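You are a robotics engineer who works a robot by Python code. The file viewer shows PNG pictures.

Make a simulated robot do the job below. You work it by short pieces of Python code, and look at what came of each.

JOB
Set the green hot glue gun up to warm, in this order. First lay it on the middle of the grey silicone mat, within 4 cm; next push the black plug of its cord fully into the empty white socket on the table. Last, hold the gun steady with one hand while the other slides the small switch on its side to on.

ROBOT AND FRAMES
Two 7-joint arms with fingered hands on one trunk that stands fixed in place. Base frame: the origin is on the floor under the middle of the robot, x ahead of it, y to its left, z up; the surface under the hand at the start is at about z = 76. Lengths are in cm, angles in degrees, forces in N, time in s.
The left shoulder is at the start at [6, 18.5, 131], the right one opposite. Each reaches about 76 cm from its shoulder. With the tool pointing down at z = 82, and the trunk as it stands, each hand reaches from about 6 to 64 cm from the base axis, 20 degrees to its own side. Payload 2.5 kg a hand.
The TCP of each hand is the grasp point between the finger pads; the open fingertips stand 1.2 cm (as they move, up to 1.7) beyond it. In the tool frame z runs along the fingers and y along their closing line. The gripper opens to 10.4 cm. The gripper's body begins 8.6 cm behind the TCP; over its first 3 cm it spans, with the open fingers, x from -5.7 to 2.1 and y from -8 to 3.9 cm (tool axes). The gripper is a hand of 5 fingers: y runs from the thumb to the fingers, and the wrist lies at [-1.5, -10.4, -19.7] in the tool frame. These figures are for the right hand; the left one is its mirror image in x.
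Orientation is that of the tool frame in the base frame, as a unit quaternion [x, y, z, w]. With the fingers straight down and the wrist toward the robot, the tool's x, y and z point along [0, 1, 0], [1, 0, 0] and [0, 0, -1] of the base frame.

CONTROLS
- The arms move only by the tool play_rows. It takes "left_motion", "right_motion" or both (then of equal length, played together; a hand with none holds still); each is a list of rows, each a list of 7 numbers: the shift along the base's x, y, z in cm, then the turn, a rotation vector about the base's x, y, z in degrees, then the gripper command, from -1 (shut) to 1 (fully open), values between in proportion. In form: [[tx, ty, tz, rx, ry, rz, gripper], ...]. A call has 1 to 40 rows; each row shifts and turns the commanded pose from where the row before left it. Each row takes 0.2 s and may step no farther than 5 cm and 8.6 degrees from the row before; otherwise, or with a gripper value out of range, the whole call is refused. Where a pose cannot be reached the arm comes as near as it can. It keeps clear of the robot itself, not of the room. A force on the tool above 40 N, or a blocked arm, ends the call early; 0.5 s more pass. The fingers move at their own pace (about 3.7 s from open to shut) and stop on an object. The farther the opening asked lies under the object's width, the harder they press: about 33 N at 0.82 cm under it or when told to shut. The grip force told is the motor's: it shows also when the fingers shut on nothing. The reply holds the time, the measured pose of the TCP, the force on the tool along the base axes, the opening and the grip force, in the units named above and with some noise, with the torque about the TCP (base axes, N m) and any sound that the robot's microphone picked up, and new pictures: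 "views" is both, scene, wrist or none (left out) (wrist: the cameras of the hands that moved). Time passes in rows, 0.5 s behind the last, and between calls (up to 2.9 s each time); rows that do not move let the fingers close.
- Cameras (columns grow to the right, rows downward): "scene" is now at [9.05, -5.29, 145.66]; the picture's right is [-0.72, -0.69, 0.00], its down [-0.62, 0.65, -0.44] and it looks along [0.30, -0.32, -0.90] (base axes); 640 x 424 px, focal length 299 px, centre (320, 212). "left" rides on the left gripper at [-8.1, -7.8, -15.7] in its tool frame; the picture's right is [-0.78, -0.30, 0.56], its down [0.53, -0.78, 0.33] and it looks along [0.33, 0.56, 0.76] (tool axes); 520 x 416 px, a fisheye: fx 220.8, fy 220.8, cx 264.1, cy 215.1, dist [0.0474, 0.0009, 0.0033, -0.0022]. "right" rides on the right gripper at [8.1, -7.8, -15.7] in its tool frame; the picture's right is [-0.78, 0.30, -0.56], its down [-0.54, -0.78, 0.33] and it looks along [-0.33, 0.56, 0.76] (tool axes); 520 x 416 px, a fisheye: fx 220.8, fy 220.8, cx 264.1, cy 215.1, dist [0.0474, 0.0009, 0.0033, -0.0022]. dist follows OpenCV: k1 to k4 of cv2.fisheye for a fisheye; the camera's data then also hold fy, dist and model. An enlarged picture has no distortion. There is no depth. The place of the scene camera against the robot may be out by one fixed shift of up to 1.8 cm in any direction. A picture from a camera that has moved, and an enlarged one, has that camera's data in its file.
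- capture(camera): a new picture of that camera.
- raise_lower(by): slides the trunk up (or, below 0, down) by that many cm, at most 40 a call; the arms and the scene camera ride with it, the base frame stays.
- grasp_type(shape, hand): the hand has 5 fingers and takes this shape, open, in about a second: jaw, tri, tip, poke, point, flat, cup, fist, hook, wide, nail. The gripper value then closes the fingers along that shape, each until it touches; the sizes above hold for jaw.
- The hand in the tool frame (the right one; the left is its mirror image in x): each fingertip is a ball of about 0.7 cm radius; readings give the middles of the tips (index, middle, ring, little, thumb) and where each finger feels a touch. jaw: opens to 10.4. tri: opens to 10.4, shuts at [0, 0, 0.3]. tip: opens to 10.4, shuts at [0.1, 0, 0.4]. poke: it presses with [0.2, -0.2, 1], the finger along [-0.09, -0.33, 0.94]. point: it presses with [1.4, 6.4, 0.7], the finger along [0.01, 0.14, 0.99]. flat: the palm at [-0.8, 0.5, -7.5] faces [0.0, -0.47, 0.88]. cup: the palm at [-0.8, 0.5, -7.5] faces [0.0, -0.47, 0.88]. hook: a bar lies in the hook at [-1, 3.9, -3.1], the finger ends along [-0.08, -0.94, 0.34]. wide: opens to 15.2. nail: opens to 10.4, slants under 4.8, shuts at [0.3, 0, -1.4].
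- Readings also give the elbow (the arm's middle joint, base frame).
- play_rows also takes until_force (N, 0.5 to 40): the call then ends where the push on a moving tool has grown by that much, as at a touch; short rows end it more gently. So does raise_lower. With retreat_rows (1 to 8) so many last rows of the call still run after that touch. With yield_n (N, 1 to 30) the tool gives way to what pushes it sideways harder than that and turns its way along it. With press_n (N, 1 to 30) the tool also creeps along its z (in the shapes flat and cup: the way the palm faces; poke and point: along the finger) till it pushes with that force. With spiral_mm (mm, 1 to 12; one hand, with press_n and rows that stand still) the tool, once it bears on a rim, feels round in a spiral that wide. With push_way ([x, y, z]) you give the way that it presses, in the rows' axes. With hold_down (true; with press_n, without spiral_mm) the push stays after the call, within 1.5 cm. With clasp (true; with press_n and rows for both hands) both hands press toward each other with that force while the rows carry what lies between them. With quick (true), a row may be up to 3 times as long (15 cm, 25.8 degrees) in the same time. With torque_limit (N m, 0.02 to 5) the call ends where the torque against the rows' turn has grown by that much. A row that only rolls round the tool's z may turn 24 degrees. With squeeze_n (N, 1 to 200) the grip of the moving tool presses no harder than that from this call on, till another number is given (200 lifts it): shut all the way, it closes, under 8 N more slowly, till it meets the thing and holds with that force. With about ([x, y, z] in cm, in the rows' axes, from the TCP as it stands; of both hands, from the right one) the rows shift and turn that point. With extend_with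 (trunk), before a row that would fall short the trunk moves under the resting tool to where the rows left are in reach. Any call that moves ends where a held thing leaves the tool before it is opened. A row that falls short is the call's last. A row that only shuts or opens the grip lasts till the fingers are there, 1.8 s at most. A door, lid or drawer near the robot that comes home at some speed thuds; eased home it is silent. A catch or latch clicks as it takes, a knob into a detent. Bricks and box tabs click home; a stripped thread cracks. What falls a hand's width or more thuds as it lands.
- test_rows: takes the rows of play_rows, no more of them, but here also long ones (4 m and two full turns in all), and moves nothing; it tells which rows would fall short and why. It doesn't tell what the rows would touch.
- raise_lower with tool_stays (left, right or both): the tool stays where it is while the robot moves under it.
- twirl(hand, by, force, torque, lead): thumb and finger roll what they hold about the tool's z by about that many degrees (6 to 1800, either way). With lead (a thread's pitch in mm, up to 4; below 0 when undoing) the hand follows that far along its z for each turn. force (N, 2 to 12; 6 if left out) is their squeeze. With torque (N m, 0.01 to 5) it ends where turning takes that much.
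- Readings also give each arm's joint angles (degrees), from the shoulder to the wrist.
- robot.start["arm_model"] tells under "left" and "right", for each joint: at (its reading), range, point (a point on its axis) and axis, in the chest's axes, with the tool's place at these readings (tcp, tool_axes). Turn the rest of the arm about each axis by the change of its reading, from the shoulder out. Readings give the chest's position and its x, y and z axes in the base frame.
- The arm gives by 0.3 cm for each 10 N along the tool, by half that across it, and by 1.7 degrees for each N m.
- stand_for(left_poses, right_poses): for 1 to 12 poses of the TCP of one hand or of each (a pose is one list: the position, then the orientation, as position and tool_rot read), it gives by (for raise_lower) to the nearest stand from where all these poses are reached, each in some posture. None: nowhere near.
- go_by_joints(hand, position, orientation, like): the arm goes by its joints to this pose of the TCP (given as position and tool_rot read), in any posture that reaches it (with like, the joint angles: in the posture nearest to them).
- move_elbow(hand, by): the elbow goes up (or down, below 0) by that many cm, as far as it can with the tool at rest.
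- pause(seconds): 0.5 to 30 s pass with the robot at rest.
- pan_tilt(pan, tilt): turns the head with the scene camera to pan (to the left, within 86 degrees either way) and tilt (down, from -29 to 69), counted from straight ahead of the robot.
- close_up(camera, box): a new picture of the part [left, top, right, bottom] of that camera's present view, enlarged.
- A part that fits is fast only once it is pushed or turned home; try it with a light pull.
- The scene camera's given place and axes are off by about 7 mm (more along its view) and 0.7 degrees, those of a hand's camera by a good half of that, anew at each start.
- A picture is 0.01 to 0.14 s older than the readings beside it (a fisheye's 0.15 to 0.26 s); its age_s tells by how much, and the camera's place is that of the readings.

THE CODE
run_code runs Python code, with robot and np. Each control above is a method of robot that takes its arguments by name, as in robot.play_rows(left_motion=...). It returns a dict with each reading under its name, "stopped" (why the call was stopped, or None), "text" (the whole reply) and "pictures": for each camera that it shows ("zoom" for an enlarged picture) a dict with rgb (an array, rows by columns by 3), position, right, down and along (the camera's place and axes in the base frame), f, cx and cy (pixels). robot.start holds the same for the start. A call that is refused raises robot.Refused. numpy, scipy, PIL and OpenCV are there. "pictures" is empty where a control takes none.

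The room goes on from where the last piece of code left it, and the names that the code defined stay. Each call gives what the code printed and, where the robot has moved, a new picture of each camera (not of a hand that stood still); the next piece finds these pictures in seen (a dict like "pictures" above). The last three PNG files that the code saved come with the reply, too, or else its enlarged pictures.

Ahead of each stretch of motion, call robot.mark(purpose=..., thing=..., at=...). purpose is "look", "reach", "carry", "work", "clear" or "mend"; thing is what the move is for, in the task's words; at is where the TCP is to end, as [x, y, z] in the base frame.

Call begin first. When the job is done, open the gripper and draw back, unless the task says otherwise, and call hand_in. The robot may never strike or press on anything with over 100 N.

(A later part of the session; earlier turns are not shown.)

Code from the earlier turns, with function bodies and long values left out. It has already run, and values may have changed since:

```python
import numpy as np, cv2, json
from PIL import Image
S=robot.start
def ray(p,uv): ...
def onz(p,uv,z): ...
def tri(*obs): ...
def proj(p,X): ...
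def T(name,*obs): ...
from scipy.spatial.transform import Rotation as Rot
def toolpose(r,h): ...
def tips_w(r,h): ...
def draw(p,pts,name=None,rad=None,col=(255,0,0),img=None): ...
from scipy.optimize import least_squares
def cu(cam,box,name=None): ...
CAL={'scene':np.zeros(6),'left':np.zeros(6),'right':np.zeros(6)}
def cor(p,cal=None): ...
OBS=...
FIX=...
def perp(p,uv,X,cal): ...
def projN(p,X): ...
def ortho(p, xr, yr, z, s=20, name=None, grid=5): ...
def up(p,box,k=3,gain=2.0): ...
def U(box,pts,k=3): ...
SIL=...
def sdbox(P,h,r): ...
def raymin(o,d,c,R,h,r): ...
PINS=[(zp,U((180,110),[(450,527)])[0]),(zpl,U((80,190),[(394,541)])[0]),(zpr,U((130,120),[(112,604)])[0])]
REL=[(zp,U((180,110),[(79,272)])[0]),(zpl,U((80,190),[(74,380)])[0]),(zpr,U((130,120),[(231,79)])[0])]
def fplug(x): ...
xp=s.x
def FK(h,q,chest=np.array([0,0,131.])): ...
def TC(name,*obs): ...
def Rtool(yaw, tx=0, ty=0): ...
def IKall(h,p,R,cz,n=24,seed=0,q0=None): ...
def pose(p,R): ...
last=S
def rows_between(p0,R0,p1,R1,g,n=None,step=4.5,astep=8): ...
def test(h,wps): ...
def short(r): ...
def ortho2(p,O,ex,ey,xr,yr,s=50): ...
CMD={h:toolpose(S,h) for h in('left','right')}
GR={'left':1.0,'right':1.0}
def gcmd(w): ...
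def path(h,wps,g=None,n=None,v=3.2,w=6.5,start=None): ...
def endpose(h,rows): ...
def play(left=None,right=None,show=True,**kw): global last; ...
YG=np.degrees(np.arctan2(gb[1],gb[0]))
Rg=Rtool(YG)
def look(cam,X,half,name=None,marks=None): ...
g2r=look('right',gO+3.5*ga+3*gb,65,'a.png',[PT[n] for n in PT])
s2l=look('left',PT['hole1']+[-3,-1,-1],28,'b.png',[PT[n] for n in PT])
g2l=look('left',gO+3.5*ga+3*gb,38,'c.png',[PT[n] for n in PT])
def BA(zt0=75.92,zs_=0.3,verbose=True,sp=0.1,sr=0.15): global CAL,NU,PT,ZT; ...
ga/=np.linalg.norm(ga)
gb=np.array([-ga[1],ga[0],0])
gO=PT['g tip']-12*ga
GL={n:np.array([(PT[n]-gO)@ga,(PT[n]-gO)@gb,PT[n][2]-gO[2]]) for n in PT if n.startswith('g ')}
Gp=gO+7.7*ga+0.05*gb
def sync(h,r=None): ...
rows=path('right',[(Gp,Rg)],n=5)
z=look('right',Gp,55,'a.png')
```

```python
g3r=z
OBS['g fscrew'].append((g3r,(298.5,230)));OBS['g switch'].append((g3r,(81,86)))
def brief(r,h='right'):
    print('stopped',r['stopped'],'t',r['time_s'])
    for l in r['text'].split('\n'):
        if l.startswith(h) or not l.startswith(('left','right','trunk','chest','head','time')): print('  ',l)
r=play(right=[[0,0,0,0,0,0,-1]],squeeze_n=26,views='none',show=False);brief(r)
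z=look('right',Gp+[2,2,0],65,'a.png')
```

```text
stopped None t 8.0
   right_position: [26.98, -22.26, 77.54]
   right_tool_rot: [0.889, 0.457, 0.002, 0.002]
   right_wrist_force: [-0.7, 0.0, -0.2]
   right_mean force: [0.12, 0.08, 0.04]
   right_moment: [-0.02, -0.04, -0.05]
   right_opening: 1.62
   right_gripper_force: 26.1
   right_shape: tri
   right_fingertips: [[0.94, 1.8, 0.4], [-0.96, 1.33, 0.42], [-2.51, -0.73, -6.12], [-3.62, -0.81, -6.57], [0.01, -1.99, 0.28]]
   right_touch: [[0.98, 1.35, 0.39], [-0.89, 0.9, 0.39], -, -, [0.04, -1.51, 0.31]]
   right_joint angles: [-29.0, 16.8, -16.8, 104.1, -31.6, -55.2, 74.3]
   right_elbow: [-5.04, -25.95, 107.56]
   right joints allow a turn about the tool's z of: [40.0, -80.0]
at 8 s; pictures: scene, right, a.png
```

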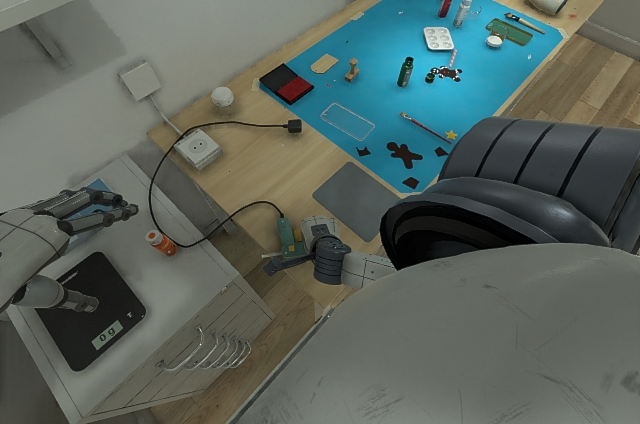

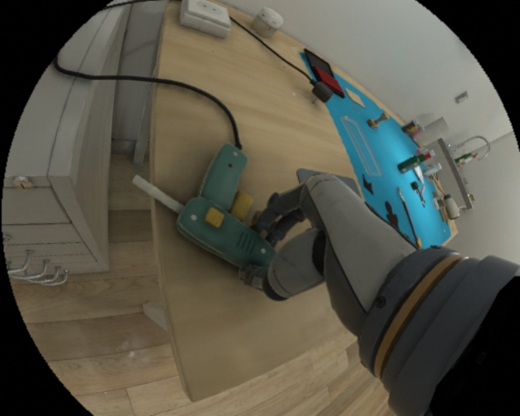

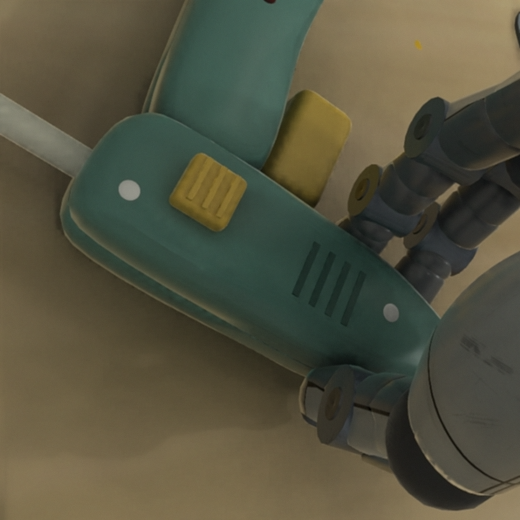

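```python
g4r=z
BA(verbose=False);print(ZT,CAL)
robot.mark(purpose='carry',thing='green hot glue gun to the middle of the grey silicone mat',at=[26.5,-43.0,77.9])
p0,R0=CMD['right'];GRASPZ=p0[2]
rows=path('right',[(p0+[0,-0.2,2],R0),(p0+[0,-2.0,4],Rtool(YG+3))],n=6)
r=play(right=rows,views='none',show=False);brief(r)
p,R=toolpose(r,'right')
z=look('right',p+[2,2,0],65,'a.png')
z2=look('left',p+[2,2,0],40,'b.png')
```

```text
75.96323718299813 {'scene': array([-0.34, -0.24,  0.24,  0.58,  0.52, -0.21]), 'left': array([-0.03,  0.31,  0.27,  0.03, -0.31,  0.09]), 'right': array([ 0.79,  0.11, -0.69,  0.11, -0.18, -0.06])}
stopped None t 9.7
   right_position: [26.98, -24.18, 81.63]
   right_tool_rot: [0.878, 0.479, 0.002, -0.003]
   right_wrist_force: [0.4, -0.3, -1.4]
   right_moment: [-0.02, 0.08, -0.02]
   right_opening: 1.63
   right_gripper_force: 26.1
   right_shape: tri
   right_fingertips: [[0.73, 1.68, 0.41], [-1.04, 1.19, 0.33], [-2.44, -0.33, -6.55], [-3.73, -0.51, -7.09], [-0.02, -1.93, 0.25]]
   right_touch: [[0.78, 1.27, 0.4], [-1.02, 0.87, 0.39], -, -, [0.07, -1.55, 0.3]]
   right_joint angles: [-32.5, 24.4, -14.1, 115.0, -22.8, -59.0, 69.1]
   right_elbow: [-5.93, -28.9, 109.07]
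   right joints allow a turn about the tool's z of: [50.0, -70.0]
at 10 s; pictures: scene, right, a.png, b.png
```

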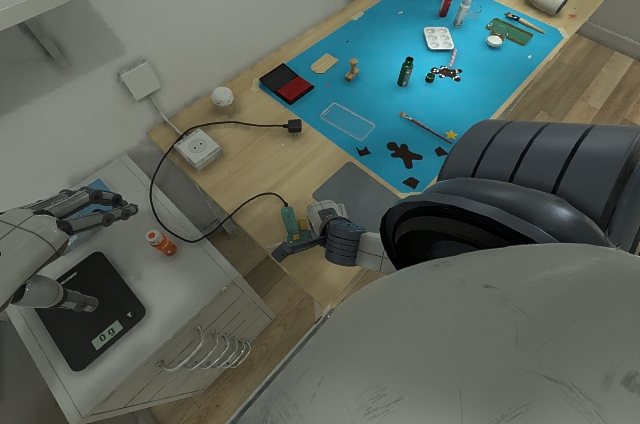

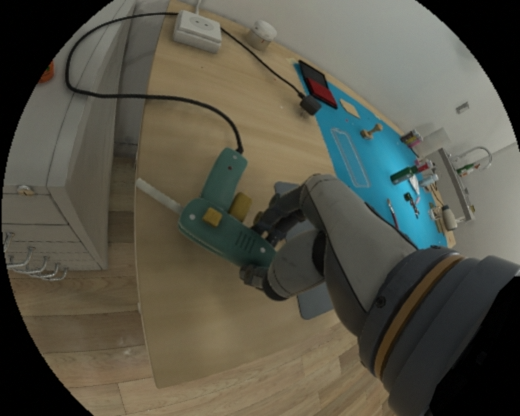

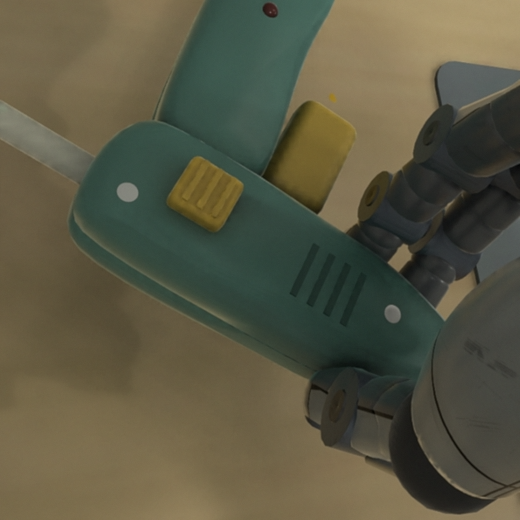

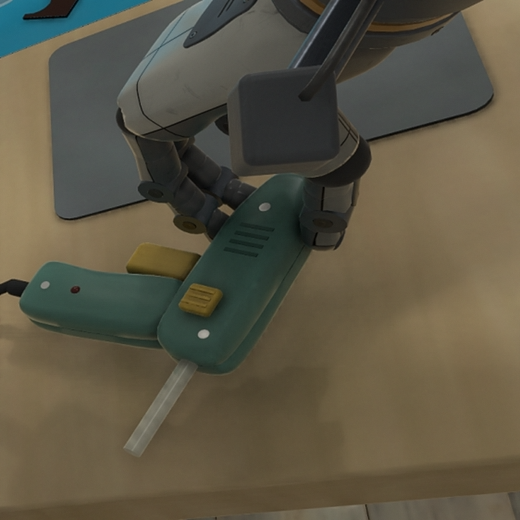

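```python
Mp=np.array([26.5,-43.0,77.85]);Rm=Rtool(0)
rows=path('right',[(Mp+[0,1.5,3.8],Rtool(-2)),(Mp+[0,0,1.0],Rm)],n=13)
print(short(robot.test_rows(right_motion=rows)))
r=play(right=rows,views='none',show=False);brief(r)
if not r['stopped']:
    dz=r['right_position'][2]-77.78
    r=play(right=[[0,0,-dz/3,0,0,0,-1]]*3,until_force=4,views='none',show=False);brief(r)
p,R=toolpose(r,'right')
z=look('right',p+[2,3,0],75,'a.png')
z2=look('left',p+[2,2,0],40,'b.png')
```

```text
ok
stopped None t 12.6
   right_position: [26.51, -42.94, 78.81]
   right_tool_rot: [0.709, 0.706, 0.004, -0.003]
   right_wrist_force: [-0.4, 0.1, -1.8]
   right_moment: [-0.02, 0.03, 0.0]
   right_opening: 1.61
   right_gripper_force: 26.7
   right_shape: tri
   right_fingertips: [[0.73, 1.68, 0.41], [-1.07, 1.38, 0.41], [-2.44, -0.33, -6.55], [-3.73, -0.51, -7.09], [-0.05, -1.93, 0.26]]
   right_touch: [[0.81, 1.37, 0.41], [-0.84, 1.04, 0.45], -, -, [0.0, -1.55, 0.29]]
   right_joint angles: [-32.3, 64.7, -19.1, 81.0, 5.9, 0.6, 60.8]
   right_elbow: [1.18, -42.58, 119.56]
   right joints allow a turn about the tool's z of: [210.0, -100.0]
stopped None t 13.6
   right_position: [26.54, -42.83, 77.79]
   right_tool_rot: [0.709, 0.705, 0.005, -0.003]
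   right_wrist_force: [-0.7, -0.4, -0.4]
   right_moment: [0.03, -0.04, -0.02]
   right_opening: 1.61
   right_gripper_force: 26.6
   right_shape: tri
   right_fingertips: [[0.73, 1.68, 0.41], [-1.07, 1.38, 0.41], [-2.44, -0.33, -6.55], [-3.73, -0.51, -7.09], [-0.05, -1.93, 0.26]]
   right_touch: [[0.76, 1.26, 0.45], [-0.92, 0.95, 0.4], -, -, [0.0, -1.44, 0.28]]
   right_joint angles: [-29.2, 63.1, -21.6, 78.2, 5.4, 1.6, 60.3]
   right_elbow: [1.48, -42.22, 118.84]
   right joints allow a turn about the tool's z of: [200.0, -90.0]
at 14 s; pictures: scene, right, a.png, b.png
```

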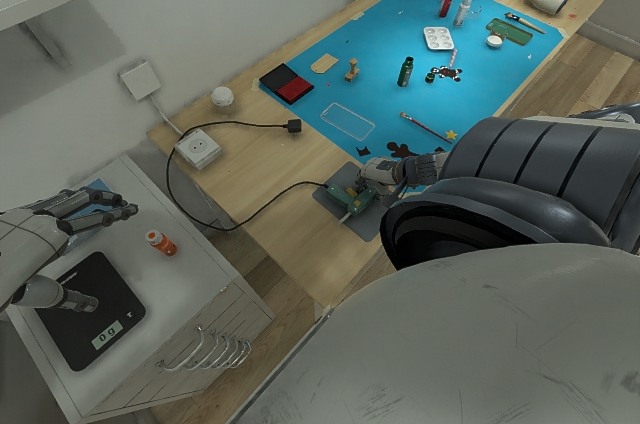

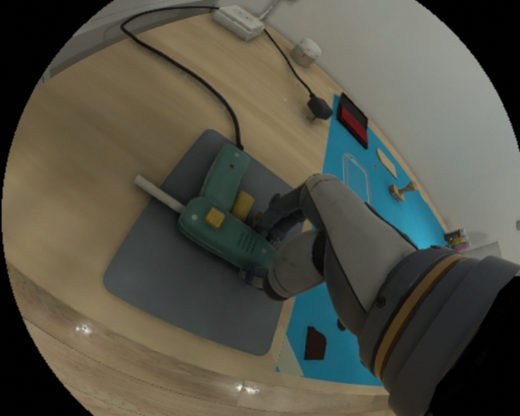

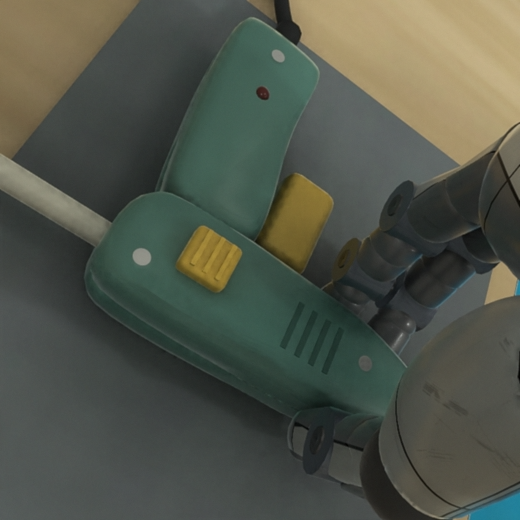

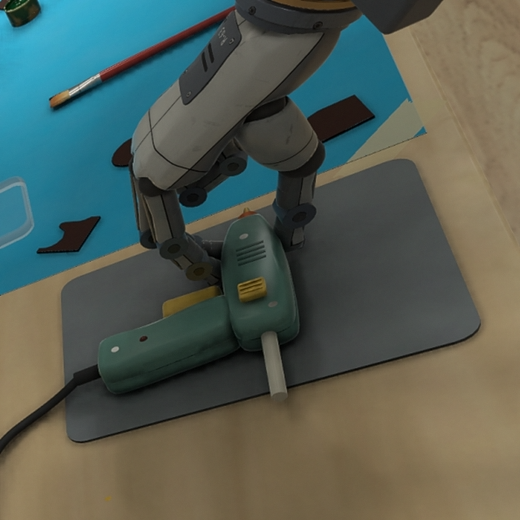

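```python
s=least_squares(fplug,xp);xp=s.x;print(xp)
PH=xp[6:9].copy();PR=xp[9]
def plugpts(c,R):
    return [c+R@[0,0.95,-2.9],c+R@[0,-0.95,-2.9],c+R@[3.43,0,0.17]]
from scipy.spatial import ConvexHull
def drawplug(z,c,R,name=None,gain=1.6):
    p=cor(z);im=np.clip(z['rgb']*gain,0,255).astype(np.uint8).copy()
    rng=np.random.default_rng(0);n=rng.normal(size=(1500,3));n/=np.linalg.norm(n,axis=1)[:,None]
    P=c+(np.sign(n)*(PH-PR)+n*PR)@R.T;u,v=projN(p,P);uv=np.c_[u,v];hl=uv[ConvexHull(uv).vertices]
    cv2.polylines(im,[np.round(hl*16).astype(np.int32)],True,(255,0,0),1,cv2.LINE_AA,4)
    return draw(p,plugpts(c,R),name,img=im)
pc=xp[:3].copy();pR=Rot.from_euler('ZYX',xp[3:6],degrees=True).as_matrix()
p5s=look('scene',pc,22);p5r=look('right',pc,25);p5l=look('left',pc,20)
Image.fromarray(np.hstack([drawplug(p5r,pc,pR),drawplug(p5l,pc,pR)])).save('a.png');drawplug(p5s,pc,pR,'b.png')
z=cu('scene',[140,90,340,240],'c.png')
```

```text
[ 56.33 -44.71  78.95  44.1    4.88   0.77   1.97   1.75   1.17   0.55   2.85   3.43   0.18   0.05   0.08  -0.    -0.06  -0.17   0.07   0.01   0.09  -0.02]
at 14 s; pictures: a.png, b.png, c.png
```

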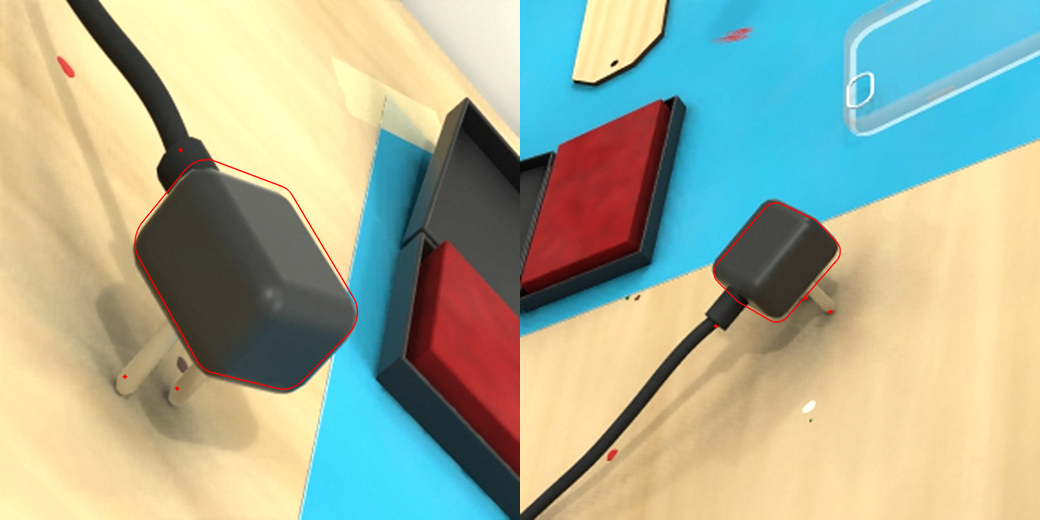

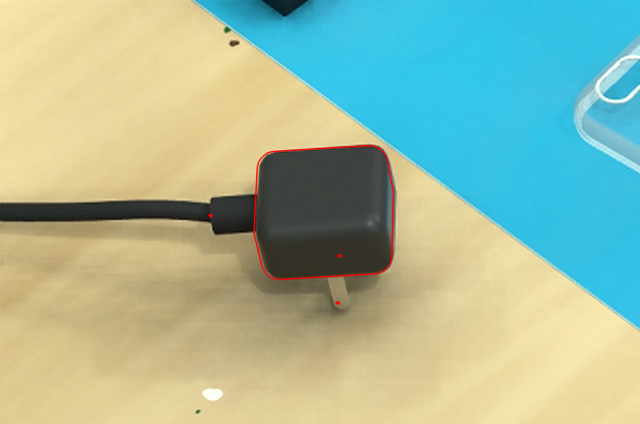

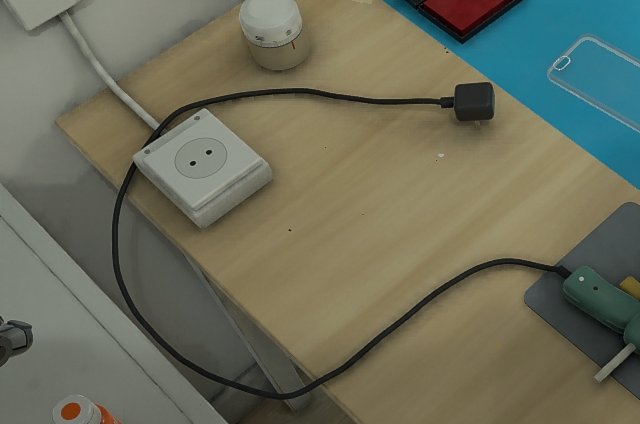

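```python
L0=cor(S['pictures']['left'])
print([onz(L0,uv,0) for uv in ((288,345),(300,380),(313,412))],[proj(L0,[x,y,z]) for x,y,z in((15,37,80),(10,37,60),(10,40,0),(0,40,0))])
Image.fromarray(up(S['pictures']['left'],(100,290,440,416),3,1.8)).save('a.png')
pl=robot.capture(camera='left')['pictures']['left'];pl['cam']='left';print(proj(cor(pl),[70,-21,79.4+26]),proj(cor(pl),[56,-45,79+26]))
TH=42
Rrel=Rtool(-90,0,TH)
pc=np.array([56.3,-44.72,78.88]);pR=Rot.from_euler('ZYX',[44,4.9,0],degrees=True).as_matrix()
Rp=pR@Rrel; Pp=pc+pR@[0,0,0.2]-Rp@[0,-0.1,0.36];print(Pp)
pre=Pp-Rp[:,2]*7+[0,0,3.0];print(pre)
p0,R0=CMD['right']
rows=path('right',[(p0+[0,0,4],R0),(p0+[6,-1,8.5],Rtool(-10,0,8)),(pre,Rp)],gcmd(6.0))
print(len(rows),robot.test_rows(right_motion=rows)['text'])
```

```text
[array([25.47, 54.32,  0.  ]), array([ 4.04, 54.55,  0.  ]), array([-16.05,  53.76,   0.  ])] [array([202.18, 407.01]), array([256.82, 402.93]), array([319.5 , 363.34]), array([325.93, 380.29])]
[204.98 196.4 ] [266.17 125.59]
[ 56.23 -44.93  79.37]
[ 53.19 -47.86  87.95]
13 every row is in reach
right fingertips at the last pose, as now bent (base frame): [[55.0, -48.5, 88.0], [53.8, -49.2, 86.9], [48.7, -51.7, 91.6], [47.7, -52.5, 91.3], [52.0, -46.3, 87.6]]
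at 14 s; pictures: scene, a.png
```

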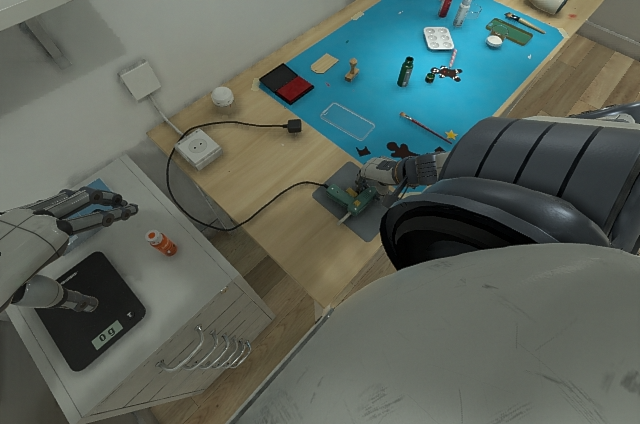

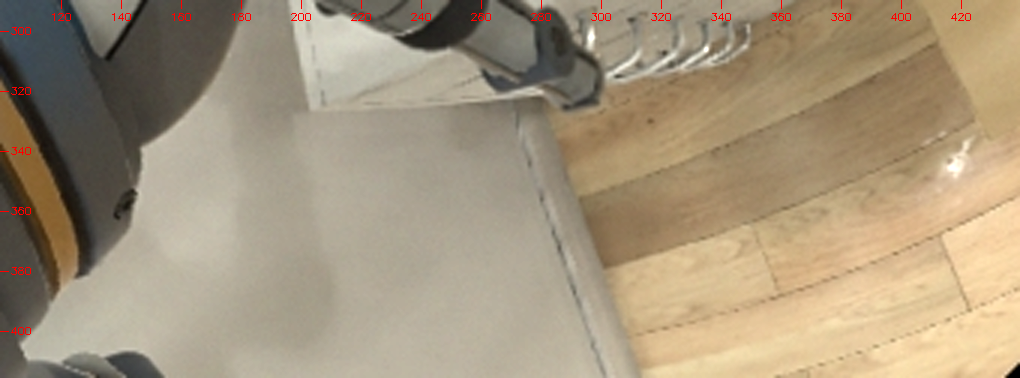

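```python
robot.mark(purpose='clear',thing='green hot glue gun',at=[float(a) for a in p0+[0,0,4]])
r=play(right=[[0,0,0,0,0,0,gcmd(6.0)]],views='none',show=False);print(r['right_opening'],r['stopped'])
robot.mark(purpose='reach',thing='black plug',at=[float(a) for a in Pp])
r=play(right=rows,views='none',show=False);brief(r)
if not r['stopped']:
    s6=look('scene',[28,-40,78],45,'a.png')
    r=robot.raise_lower(by=-26,tool_stays='right');last={**last,**r};print(r['text'])
    sync('left');sync('right')
```

```text
6.03 None
stopped None t 18.3
   right_position: [53.22, -47.62, 87.95]
   right_tool_rot: [0.879, 0.355, 0.295, -0.123]
   right_wrist_force: [0.1, -0.1, -1.2]
   right_moment: [0.04, -0.01, 0.02]
   right_opening: 6.0
   right_gripper_force: 0.2
   right_shape: tri
   right_fingertips: [[0.82, 3.61, 0.43], [-0.9, 3.74, 0.46], [-2.52, -0.72, -5.42], [-3.58, -0.94, -6.12], [0.04, -3.89, 0.32]]
   right_joint angles: [52.5, 52.8, -104.7, 33.7, 33.4, 15.7, 123.7]
   right_elbow: [19.94, -38.69, 119.9]
   right joints allow a turn about the tool's z of: [20.0, -10.0]
time_s: 20.6
left_position: [34.93, 3.81, 99.41]
left_tool_rot: [0.962, 0.212, 0.037, 0.17]
left_wrist_force: [0.4, 0.3, 0.9]
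left_moment: [-0.02, 0.02, 0.02]
left_opening: 10.37
left_gripper_force: 0.1
left_shape: jaw
left_fingertips: [[-0.56, 5.83, 0.28], [1.08, 5.93, 0.42], [2.79, 5.98, 0.04], [4.22, 5.7, -1.95], [0.05, -5.86, 0.19]]
left_joint angles: [21.6, 46.0, -23.8, 135.2, 71.0, -64.1, -9.5]
left_elbow: [14.64, 37.48, 101.78]
right_position: [53.19, -47.82, 87.94]
right_tool_rot: [0.879, 0.356, 0.295, -0.12]
right_wrist_force: [0.2, 0.7, -0.1]
right_moment: [0.0, 0.0, 0.01]
right_opening: 6.0
right_gripper_force: 0.0
right_shape: tri
right_fingertips: [[0.82, 3.61, 0.43], [-0.9, 3.74, 0.46], [-2.52, -0.72, -5.42], [-3.58, -0.94, -6.12], [0.04, -3.89, 0.32]]
right_joint angles: [93.9, 69.4, -138.1, 66.2, 15.6, 3.9, 146.1]
right_elbow: [16.87, -43.51, 118.44]
right hand out of reach, approached as far as the arm can: row 1
trunk travel left (down, up): [-58.8, 35.2]
chest position: [-0.05, -0.03, 119.5]
chest axes: [[1.0, 0.0, 0.0], [0.0, 1.0, 0.0], [0.0, 0.0, 1.0]]
head pan, tilt: [-46.4, 64.2]
at 21 s; pictures: scene, right, left, a.png
```

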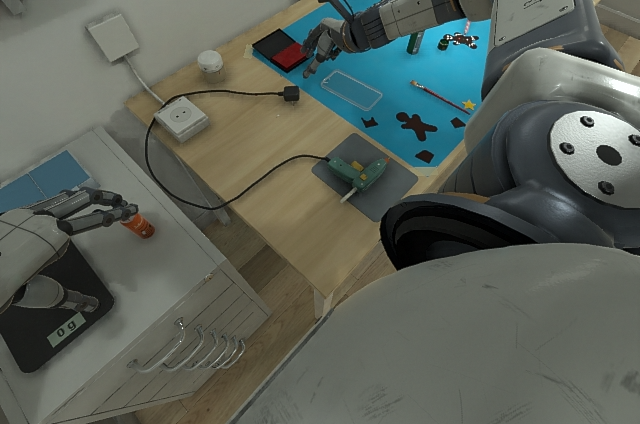

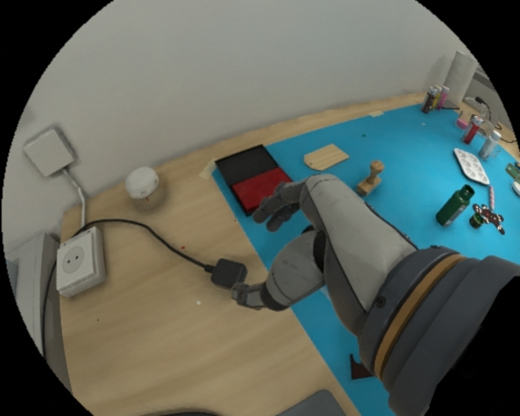

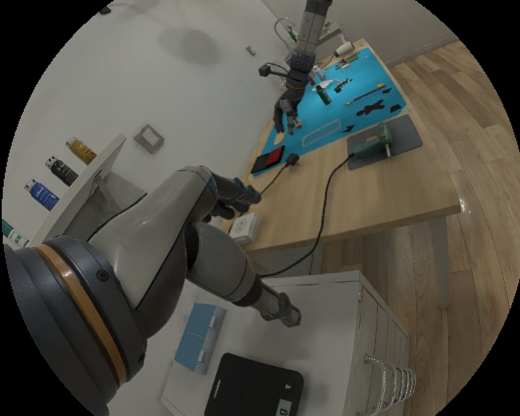

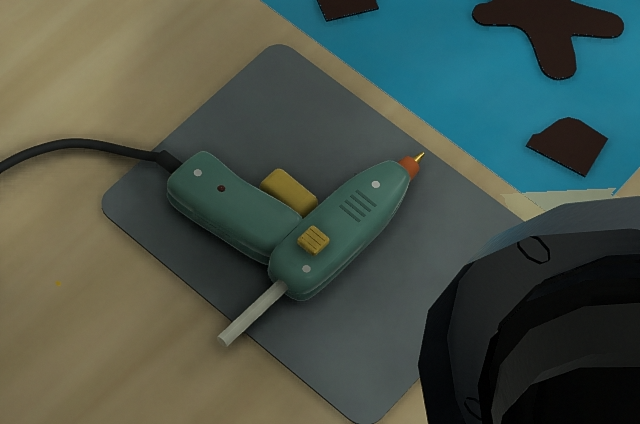

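```python
def swivel(h,q,cz):
    P=FK(h,q,np.array([0,0,cz]))[2];n=P[5]-P[1];n/=np.linalg.norm(n)
    dn=np.array([0,0,-1.]);dn-=n*(dn@n);dn/=np.linalg.norm(dn);out=np.cross(n,dn)*(-1 if h=='right' else 1)
    e=P[3]-P[1];return np.degrees(np.arctan2(e@out,e@dn))
def IKs(h,p,R,cz,sw,q0):
    ch=np.array([0,0,cz])
    def f(q):
        a,B,_=FK(h,q,ch); return np.concatenate([a-p,np.degrees(Rot.from_matrix(B@R.T).as_rotvec())*0.3,[0.1*(swivel(h,q,cz)-sw)]])
    s=least_squares(f,q0,max_nfev=60);return s.x,np.linalg.norm(s.fun)
q=np.array(last['right_joint angles']);print(swivel('right',q,119.5))
Ps=np.array([70.04,-21.03,79.4+1.17])+[0,0,0.2]-Rrel@[0,-0.1,0.36]
for nm,P,R,cz in (('pre',pre,Rp,119.5),('pre',pre,Rp,105),('plug',Pp,Rp,119.5),('plug',Pp,Rp,105),('sock',Ps,Rrel,105)):
    qq=q.copy()
    for sw in (140,120,100,80,60,40,20):
        qq,e=IKs('right',P,R,cz,sw,qq);print(nm,cz,sw,qq.round(0),round(e,2),FK('right',qq,np.array([0,0,cz]))[2][3].round(0))
```

```text
130.20726955594918
pre 119.5 140 [ 101.   65. -153.   66.   67.    8.  102.] 0.0 [ 18. -43. 120.]
pre 119.5 120 [  80.   73. -116.   66.  122.   -6.   31.] 0.0 [ 15. -44. 117.]
pre 119.5 100 [ 43.  73. -64.  66.  90. -17.  46.] 0.0 [ 13. -44. 113.]
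pre 119.5 80 [ 21.  65. -27.  66.  77. -28.  43.] 0.0 [ 12. -43. 109.]
pre 119.5 60 [ 16.  55.  -5.  66.  66. -38.  36.] 0.0 [ 12. -40. 105.]
pre 119.5 40 [ 16.  44.  11.  66.  55. -48.  28.] 0.0 [ 13. -38. 102.]
pre 119.5 20 [ 21.  34.  26.  66.  44. -56.  19.] 0.0 [ 15. -34. 100.]
pre 105 140 [ 147.   59. -188.   79.   -8.   10.  185.] 0.0 [ 15. -42. 116.]
pre 105 120 [ 147.   71. -172.   79.  -65.   18.  228.] 0.0 [ 13. -44. 111.]
pre 105 100 [ 121.   82. -130.   79.  -87.   31.  235.] 0.0 [ 11. -45. 106.]
pre 105 80 [  36.   79.  -31.   79. -101.   44.  234.] 0.0 [ 11. -45. 101.]
pre 105 60 [  24.   67.   -3.   79. -113.   56.  229.] 0.0 [ 12. -43.  96.]
pre 105 40 [  25.   55.   11.   79. -125.   67.  222.] 0.0 [ 14. -41.  92.]
pre 105 20 [  31.   43.   23.   79. -138.   77.  213.] 0.0 [ 17. -38.  90.]
plug 119.5 140 [  69.   52. -129.   45.   70.   11.  100.] 0.0 [ 22. -39. 112.]
plug 119.5 120 [  58.   55. -101.   45.    8.    5.  145.] 0.0 [ 20. -40. 110.]
plug 119.5 100 [ 45.  55. -71.  45. -65.  10. 199.] 0.0 [ 18. -40. 108.]
plug 119.5 80 [ 34.  51. -45.  45. -90.  17. 207.] 0.0 [ 17. -39. 105.]
plug 119.5 60 [  28.   45.  -21.   45. -106.   25.  203.] 0.0 [ 17. -37. 103.]
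plug 119.5 40 [  26.   37.   -2.   45. -119.   32.  197.] 0.0 [ 17. -35. 101.]
plug 119.5 20 [  27.   30.   16.   45. -131.   38.  189.] 0.0 [ 18. -32. 100.]
plug 105 140 [ 118.   60. -165.   73.   45.    2.  131.] 0.0 [ 19. -42. 110.]
plug 105 120 [ 105.   70. -136.   73.   89.  -11.   71.] 0.0 [ 17. -43. 106.]
plug 105 100 [ 69.  74. -86.  73.  78. -23.  66.] 0.0 [ 15. -44. 102.]
plug 105 80 [ 37.  69. -39.  73.  68. -35.  59.] 0.0 [ 14. -43.  97.]
plug 105 60 [ 25.  58. -13.  73.  59. -45.  50.] 0.0 [ 14. -41.  93.]
plug 105 40 [ 24.  46.   5.  73.  49. -55.  41.] 0.0 [ 15. -38.  89.]
plug 105 20 [ 27.  35.  19.  73.  38. -63.  31.] 0.0 [ 18. -35.  87.]
sock 105 140 [  94.    4. -141.   40.   74.  -61.  159.] 0.0 [ 33. -19. 105.]
sock 105 120 [  89.    8. -122.   40.   56.  -67.  156.] 0.0 [ 33. -21. 103.]
sock 105 100 [  82.   11. -102.   40.   39.  -72.  151.] 0.0 [ 33. -22. 101.]
sock 105 80 [ 75.  11. -82.  40.  22. -76. 145.] 0.0 [ 32. -22.  99.]
sock 105 60 [ 69.   9. -62.  40.   5. -77. 138.] 0.0 [ 31. -21.  96.]
sock 105 40 [ 64.   5. -42.  40. -12. -77. 131.] 0.0 [ 31. -19.  94.]
sock 105 20 [ 60.  -1. -23.  40. -29. -75. 124.] 0.0 [ 30. -17.  93.]
at 21 s; pictures: none, as the robot has not moved
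```

```python
p7r=look('right',pc,32);s7r=look('right',PT['hole1']+[-3,-1,-1],50,'b.png',[PT[n] for n in PT])
drawplug(p7r,pc,pR,'a.png')
p7s=look('scene',pc,22);s7s=look('scene',PT['hole1']+[-3,-1,-1],40,'c.png',[PT[n] for n in PT])
for sw in (100,80,60):
    qq,e=IKs('right',pre,Rp,119.5,sw,np.array([21,65,-27,66,77,-28,43.]))
    print(qq)
    for t in np.linspace(0,1,6):
        a,B,P=FK('right',q+(qq-q)*t,np.array([0,0,119.5]));print('  ',a-pre,round(np.degrees(Rot.from_matrix(B@Rp.T).magnitude()),1),P[3])
```

```text
[ 42.79  72.89 -63.84  66.29  90.19 -16.75  46.43]
   [0.17 0.09 0.22] 0.2 [ 16.83 -43.3  118.74]
   [1.6  0.55 0.36] 3.3 [ 16.58 -43.32 117.22]
   [2.04 0.39 0.15] 4.8 [ 16.06 -43.37 115.85]
   [ 1.72  0.07 -0.22] 4.6 [ 15.29 -43.47 114.67]
   [ 0.93 -0.09 -0.42] 3.1 [ 14.33 -43.6  113.72]
   [ 0. -0.  0.] 0.0 [ 13.21 -43.77 113.01]
[ 21.4   65.24 -26.86  66.28  76.65 -27.77  43.07]
   [0.17 0.09 0.22] 0.2 [ 16.83 -43.3  118.74]
   [3.32 2.18 0.87] 5.1 [ 17.19 -42.97 116.51]
   [4.61 2.93 0.85] 6.6 [ 16.89 -42.73 114.26]
   [4.26 2.64 0.31] 5.5 [ 15.91 -42.59 112.12]
   [ 2.6   1.64 -0.21] 3.0 [ 14.29 -42.56 110.27]
   [0. 0. 0.] 0.0 [ 12.09 -42.64 108.86]
[ 15.55  54.94  -4.85  66.28  65.53 -38.28  36.48]
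   [0.17 0.09 0.22] 0.2 [ 16.83 -43.3  118.74]
   [5.4  3.93 2.17] 8.1 [ 18.06 -42.52 116.23]
   [7.81 5.9  2.92] 10.4 [ 18.32 -41.8  113.3 ]
   [7.59 5.76 2.41] 8.2 [ 17.45 -41.22 110.23]
   [4.94 3.72 1.13] 3.8 [ 15.37 -40.79 107.33]
   [-0.  0.  0.] 0.0 [ 12.12 -40.5  104.96]
at 21 s; pictures: b.png, a.png, c.png
```

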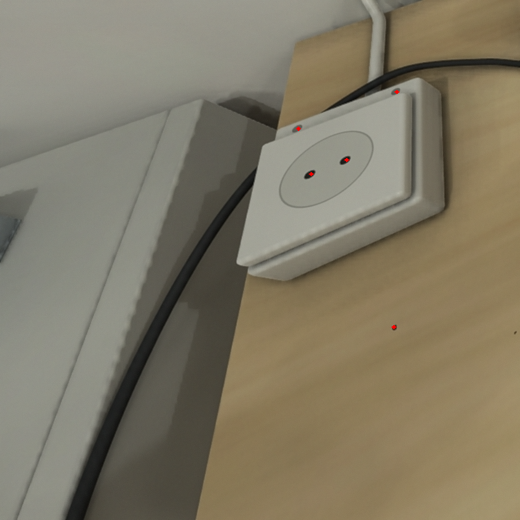

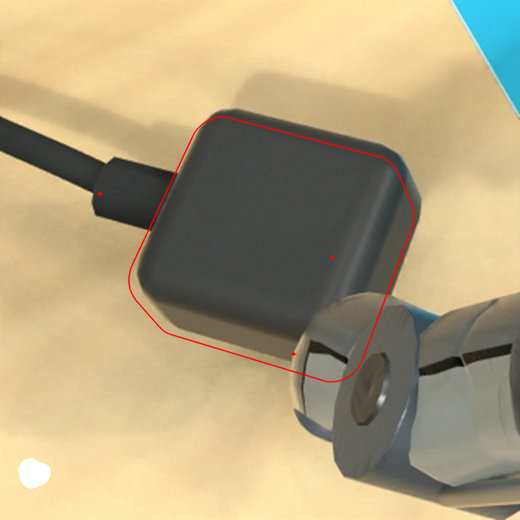

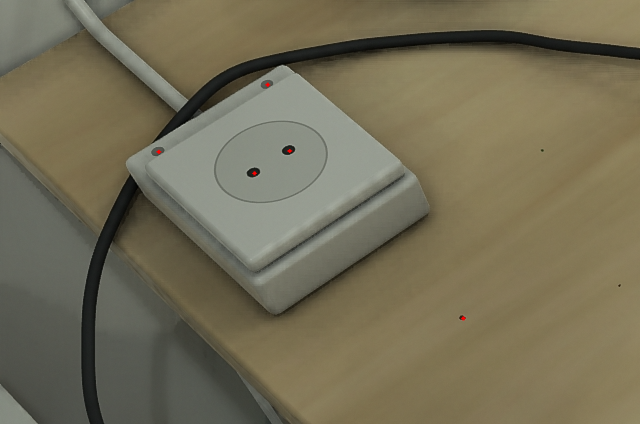

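```python
for n,o in {'hole1':[(s7r,(309.5,174.5)),(s7s,(253,172.5))],'hole2':[(s7r,(345,160.5)),(s7s,(289,150))],'T speck':[(s7r,(394,328)),(s7s,(461.5,317))],
 'screw1':[(s7r,(296.5,129)),(s7s,(157,151))],'screw2':[(s7r,(395.5,92)),(s7s,(266.5,84.5))],'T wspeck':[(p7r,(34,473)),(p5l,(289,407))]}.items(): OBS[n]+=o
BA(76.0,0.2)
def fitplug(SIL,c0,R0,pts=(),so=0.08,prior=None):
    zs_=[p for p,_ in SIL]
    def f(x):
        c=x[:3];R=Rot.from_rotvec(np.radians(x[3:6])).as_matrix()@R0;res=[]
        for i,(p,uvs) in enumerate(SIL):
            off=x[6+3*i:9+3*i]
            for uv in uvs:
                o,d=ray(cor(p),uv); res.append(raymin(o+off,d,c,R,PH,PR)/0.03)
            L=np.linalg.norm(c0-p['position']);res+=list(off/(so*L/25))
            for pp,uv,loc in pts:
                if pp is p: res+=list(perp(p,uv,c+R@loc-off,CAL)[0]/0.04)
        if prior: res+=list(prior(c,R))
        res+=list(x[3:6]/15)
        return np.array(res)
    s=least_squares(f,list(c0)+[0]*(3+3*len(SIL)));x=s.x
    R=Rot.from_rotvec(np.radians(x[3:6])).as_matrix()@R0
    print('plug',x[:3],Rot.from_matrix(R).as_euler('ZYX',degrees=True),'sd',np.sqrt(np.diag(np.linalg.inv(s.jac.T@s.jac)))[:6],'off',x[6:],'max',np.abs(s.fun).max())
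    return x[:3],R
S7=(p7r,[(235,109),(300,124),(380,143),(407,166),(420,203),(406,250),(392,285),(280,356),(230,342),(182,329),(150,301),(137,270),(148,236),(185,158),(205,119)])
S5=(p5r,[(200,166),(250,181),(285,196),(320,247),(353,312),(335,352),(290,390),(240,385),(200,372),(165,312),(135,250),(152,208)])
pc,pR=fitplug(SIL+[S7,S5],pc,pR,[(p,uv,np.array([3.43,0,.18])) for p,uv in REL]+[(p,uv,np.array([0,.95,-2.85])) for p,uv in PINS])
drawplug(p7r,pc,pR,'a.png');
```

```text
{'scene': array([-0.4 , -0.  ,  0.33,  0.79,  0.62, -0.2 ]), 'left': array([-0.07,  0.39,  0.29,  0.2 , -0.2 ,  0.02]), 'right': array([ 0.74,  0.13, -0.68,  0.15, -0.04, -0.1 ])} ZT 75.99709068556109 0.13302478592448144
hole1      [ 69.91 -20.16  79.54] sd [0.16 0.11 0.15] [0.02 0.03 0.02 0.04 0.01 0.01]
hole2      [ 69.9  -22.06  79.54] sd [0.16 0.11 0.14] [0.02 0.03 0.02 0.03 0.01 0.03]
T speck    [ 59.6  -22.63  76.02] sd [0.13 0.1  0.14] [0.02 0.02 0.02 0.05 0.02 0.03]
screw1     [ 75.1 -18.1  78.7] sd [0.19 0.12 0.16] [0.03 0.02 0.02 0.03 0.01 0.02]
screw2     [ 75.13 -24.07  78.67] sd [0.18 0.12 0.15] [0.02 0.03 0.02 0.03 0.01 0.03]
g hscrew   [ 36.79 -21.72  78.61] sd [0.09 0.09 0.14] [0.02 0.01 0.02 0.02 0.02]
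g led      [ 35.37 -20.95  78.57] sd [0.09 0.09 0.14] [0.01 0.02 0.01 0.   0.01]
g rscrew   [ 30.27 -16.76  78.64] sd [0.09 0.09 0.14] [0.01 0.02 0.03 0.02 0.04]
g fscrew   [ 27.06 -22.58  78.59] sd [0.08 0.09 0.14] [0.01 0.02 0.02 0.01 0.03 0.01]
g tip      [ 24.44 -25.87  77.34] sd [0.09 0.1  0.17] [0.06 0.02 0.02]
g stick    [ 34.13 -12.38  77.34] sd [0.09 0.09 0.15] [0.03 0.02 0.01 0.01]
g switch   [ 30.07 -18.34  79.02] sd [0.08 0.09 0.14] [0.01 0.03 0.02 0.02 0.06 0.01]
T specky   [ 35.99 -27.81  76.  ] sd [0.09 0.09 0.13] [0.05 0.03 0.08 0.04 0.05]
pin        [ 55.47 -44.45  75.91] sd [0.2  0.15 0.25] [0.05 0.01 0.02]
T wspeck   [ 55.84 -39.29  75.97] sd [0.12 0.1  0.14] [0.08 0.05 0.03 0.01 0.35]
relief     [ 58.71 -42.53  79.  ] sd [0.2  0.14 0.22] [0.03 0.01 0.  ]
[0.05 0.04 0.07 0.17 0.02 0.07 0.03 0.23 0.05 0.09 0.05 0.11]
('scene', array([  9.05,  -5.29, 145.66])) [-0.02 -0.01  0.01  0.05  0.03 -0.05]
('left', array([ 24.18, -13.24, 117.64])) [ 0.16 -0.02 -0.09  0.12  0.12 -0.03]
('right', array([ 27.25, -29.75, 115.05])) [ 0.04  0.02 -0.04 -0.06 -0.01 -0.03]
('left', array([ 22.14,  11.86, 123.23])) [-0.13  0.15  0.07 -0.15 -0.16  0.02]
('right', array([ 45.83, -44.27, 105.36])) [-0.07 -0.01  0.02  0.02 -0.05  0.02]
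('scene', array([  9.05,  -5.29, 133.99])) [ 0.01  0.01 -0.01  0.01  0.02  0.03]
('right', array([ 25.58, -10.82,  99.47])) [ 0.01  0.06 -0.03  0.04 -0.01 -0.05]
('right', array([ 25.42, -11.05,  93.26])) [ 0.05 -0.01 -0.02 -0.01  0.04  0.03]
plug [ 56.35 -44.85  78.95] [44.31  4.73  0.82] sd [0.07 0.06 0.08 0.45 0.39 0.32] off [ 0.06  0.1   0.01 -0.02 -0.24 -0.05 -0.03  0.02 -0.04  0.    0.07 -0.01  0.01 -0.07  0.07] max 2.0189682871667154
at 21 s; pictures: a.png
```

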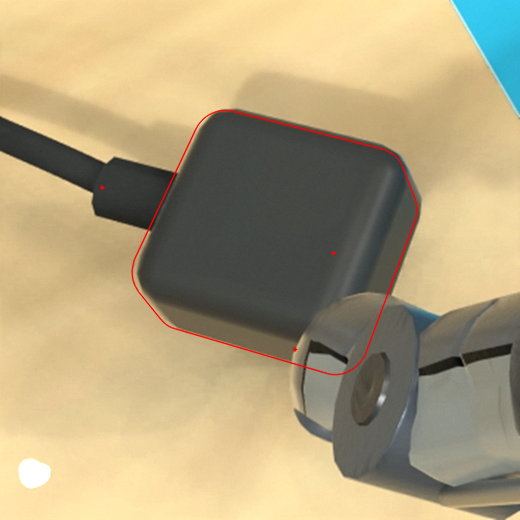

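```python
pc=np.array([56.35,-44.85,78.92]);pR=Rot.from_euler('ZYX',[44.3,4.7,0],degrees=True).as_matrix()
Rp=pR@Rrel; Pp=pc+pR@[0,0,0.2]-Rp@[0,-0.1,0.36];print(Pp)
ab=Pp+[0,0,8.3]
qq,e=IKs('right',ab,Rp,119.5,72,np.array([21,65,-27,66,77,-28,43.]));print(qq,e)
dev=[FK('right',q+(qq-q)*t,np.array([0,0,119.5]))[0] for t in np.linspace(0,1,6)];print(np.array(dev))
assert qq[5]<0 and min(d[2] for d in dev)>86
robot.mark(purpose='reach',thing='black plug',at=[float(a) for a in Pp])
r=robot.go_by_joints(hand='right',position=[float(a) for a in ab],orientation=[float(a) for a in Rot.from_matrix(Rp).as_quat()],like=[float(a) for a in qq]);last={**last,**r};brief(r);sync('right')
print(robot.test_rows(right_motion=[[0,0,2,0,0,0,GR['right']]]*7)['text'])
```

```text
[ 56.28 -45.06  79.41]
[ 28.21  58.65 -28.42  63.98  66.7  -30.92  47.93] 3.448430027915438e-13
[[ 53.35 -47.78  88.17]
 [ 57.66 -45.09  89.7 ]
 [ 59.92 -43.53  90.25]
 [ 60.3  -43.1   89.82]
 [ 59.   -43.63  88.76]
 [ 56.28 -45.06  87.71]]
stopped None t 24.2
   right_position: [56.27, -44.89, 87.77]
   right_tool_rot: [0.877, 0.358, 0.296, -0.121]
   right_wrist_force: [0.5, -0.2, -0.3]
   right_moment: [0.01, 0.02, 0.02]
   right_opening: 6.0
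   right_gripper_force: 0.1
   right_shape: tri
   right_fingertips: [[0.82, 3.61, 0.43], [-0.9, 3.74, 0.46], [-2.52, -0.72, -5.42], [-3.58, -0.94, -6.12], [0.04, -3.89, 0.32]]
   right_joint angles: [28.8, 59.2, -29.7, 64.1, 67.5, -30.7, 48.1]
   right_elbow: [14.62, -41.17, 107.11]
every row is in reach
right fingertips at the last pose, as now bent (base frame): [[59.5, -47.1, 101.9], [58.5, -48.0, 100.8], [52.0, -48.3, 104.6], [50.9, -49.0, 104.5], [53.7, -42.1, 101.5]]
at 24 s; pictures: scene, right
```

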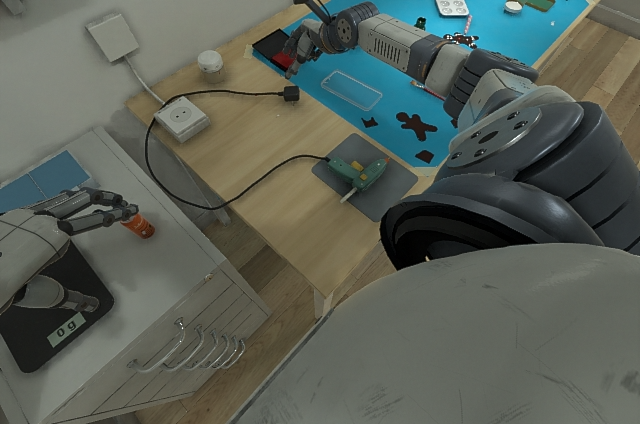

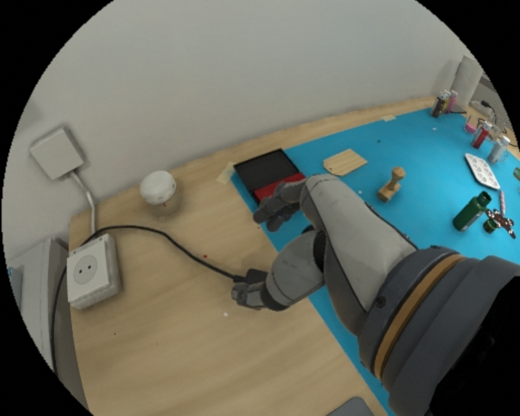

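```python
r=robot.raise_lower(by=-9.7,tool_stays='right');last={**last,**r};brief(r)
if not r['stopped'] and 'out of reach' not in r['text']:
    r=robot.raise_lower(by=-4.8);last={**last,**r};print(r['text'])
sync('left');sync('right')
p8r=look('right',pc,45);drawplug(p8r,pc,pR,'a.png')
p8l=look('left',pc+[0,0,2],25);drawplug(p8l,pc,pR,'b.png');
```

```text
stopped None t 26.1
   right_position: [56.28, -45.08, 87.7]
   right_tool_rot: [0.877, 0.357, 0.296, -0.122]
   right_wrist_force: [-0.6, -0.2, 0.1]
   right_moment: [0.02, 0.03, 0.02]
   right_opening: 6.0
   right_gripper_force: 0.2
   right_shape: tri
   right_fingertips: [[0.82, 3.61, 0.43], [-0.9, 3.74, 0.46], [-2.52, -0.72, -5.42], [-3.58, -0.94, -6.12], [0.04, -3.89, 0.32]]
   right_joint angles: [34.2, 67.3, -26.6, 75.0, 66.6, -43.7, 55.5]
   right_elbow: [13.94, -43.13, 101.62]
time_s: 27.4
left_position: [34.92, 4.02, 84.94]
left_tool_rot: [0.962, 0.212, 0.037, 0.17]
left_wrist_force: [-1.1, -0.1, 0.7]
left_moment: [0.02, -0.03, -0.04]
left_opening: 10.37
left_gripper_force: 0.1
left_shape: jaw
left_fingertips: [[-0.56, 5.83, 0.28], [1.08, 5.93, 0.42], [2.79, 5.98, 0.04], [4.22, 5.7, -1.95], [0.05, -5.86, 0.19]]
left_joint angles: [21.6, 45.9, -23.6, 135.3, 71.1, -64.3, -9.5]
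left_elbow: [14.87, 37.25, 87.59]
right_position: [56.2, -45.08, 83.08]
right_tool_rot: [0.877, 0.357, 0.296, -0.121]
right_wrist_force: [0.6, -0.1, -0.1]
right_moment: [0.04, -0.01, 0.02]
right_opening: 6.0
right_gripper_force: 0.1
right_shape: tri
right_fingertips: [[0.82, 3.61, 0.43], [-0.9, 3.74, 0.46], [-2.52, -0.72, -5.42], [-3.58, -0.94, -6.12], [0.04, -3.89, 0.32]]
right_joint angles: [34.2, 67.4, -26.6, 75.1, 66.6, -43.8, 55.6]
right_elbow: [13.77, -42.86, 96.74]
trunk travel left (down, up): [-44.3, 49.7]
chest position: [0.0, -0.1, 104.82]
chest axes: [[1.0, 0.0, 0.0], [0.0, 1.0, 0.0], [0.0, 0.0, 1.0]]
head pan, tilt: [-46.4, 64.2]
at 27 s; pictures: scene, right, left, a.png, b.png
```

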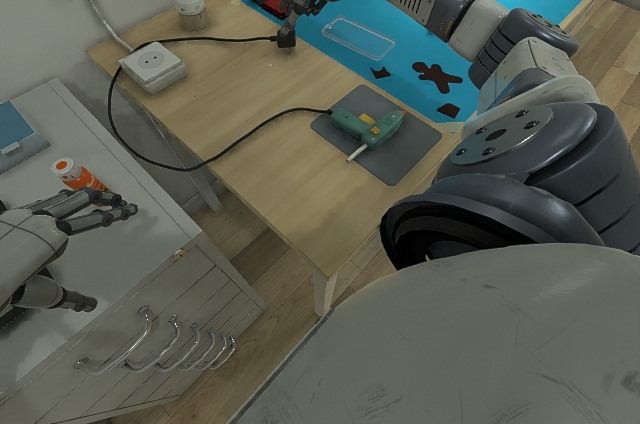

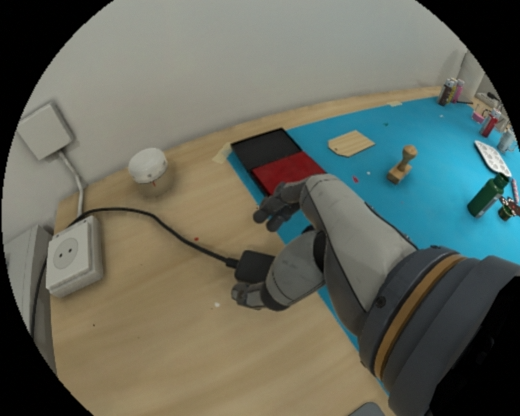

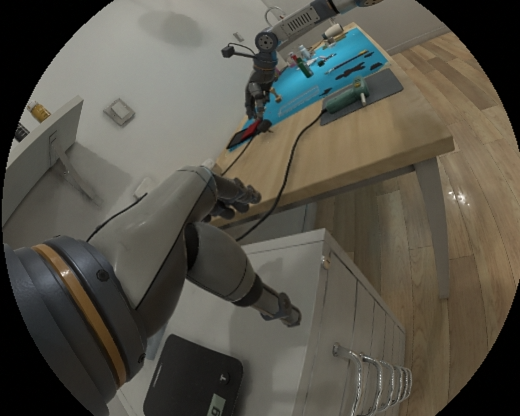

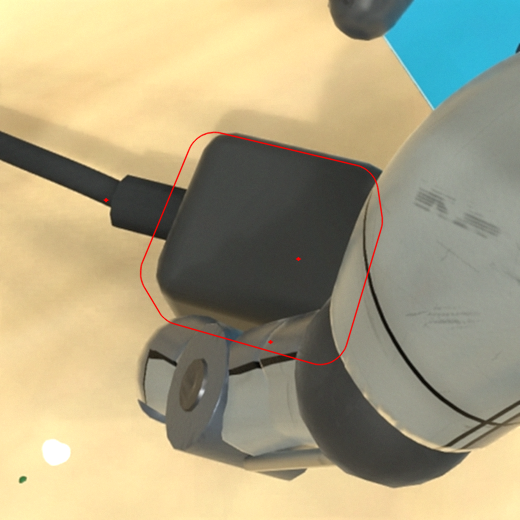

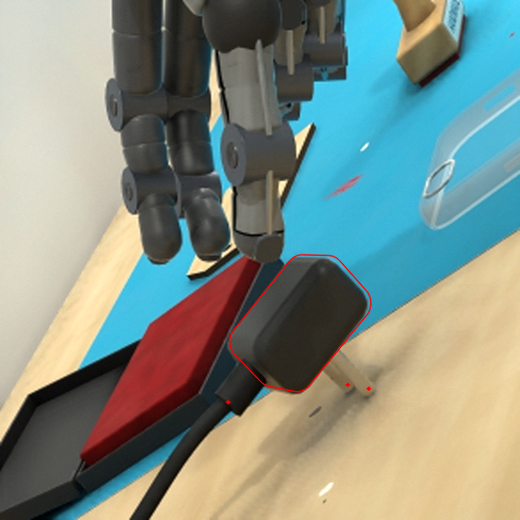

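```python
print(onz(cor(p8r),(55,452),ZT),PT['T wspeck'], onz(cor(p7r),(34,473),ZT))
S8=(p8r,[(232,132),(290,145),(360,161),(207,142),(192,178),(163,248),(156,276),(166,304)])
c8,R8=fitplug([S8],pc,pR,so=0.01,prior=lambda c,R:[(c[2]-78.92)/0.03]+list((Rot.from_matrix(R).as_euler('ZYX',degrees=True)-[44.3,4.7,0])/0.7))
print(onz(cor(p8r),(116,203),78.82),c8+R8@[3.43,0,.18])
s8r=look('right',PT['hole1']+[-3,-1,-1],50,'a.png',[PT[n] for n in PT])
draw(cor(p8l),tips_w(last,'right'),'b.png',0.7)
p8s=look('scene',pc+[0,0,2],25);im=drawplug(p8s,pc,pR);draw(cor(p8s),tips_w(last,'right'),'c.png',0.7,img=im);
```

```text
[ 55.64 -39.54  76.  ] [ 55.84 -39.29  75.97] [ 55.76 -39.38  76.  ]
plug [ 56.21 -45.1   78.92] [44.5   4.67  0.09] sd [0.03 0.02 0.03 0.68 0.67 0.54] off [-0. -0. -0.] max 1.4483688506266839
[ 58.63 -42.61  78.82] [ 58.66 -42.69  78.82]
at 27 s; pictures: a.png, b.png, c.png
```

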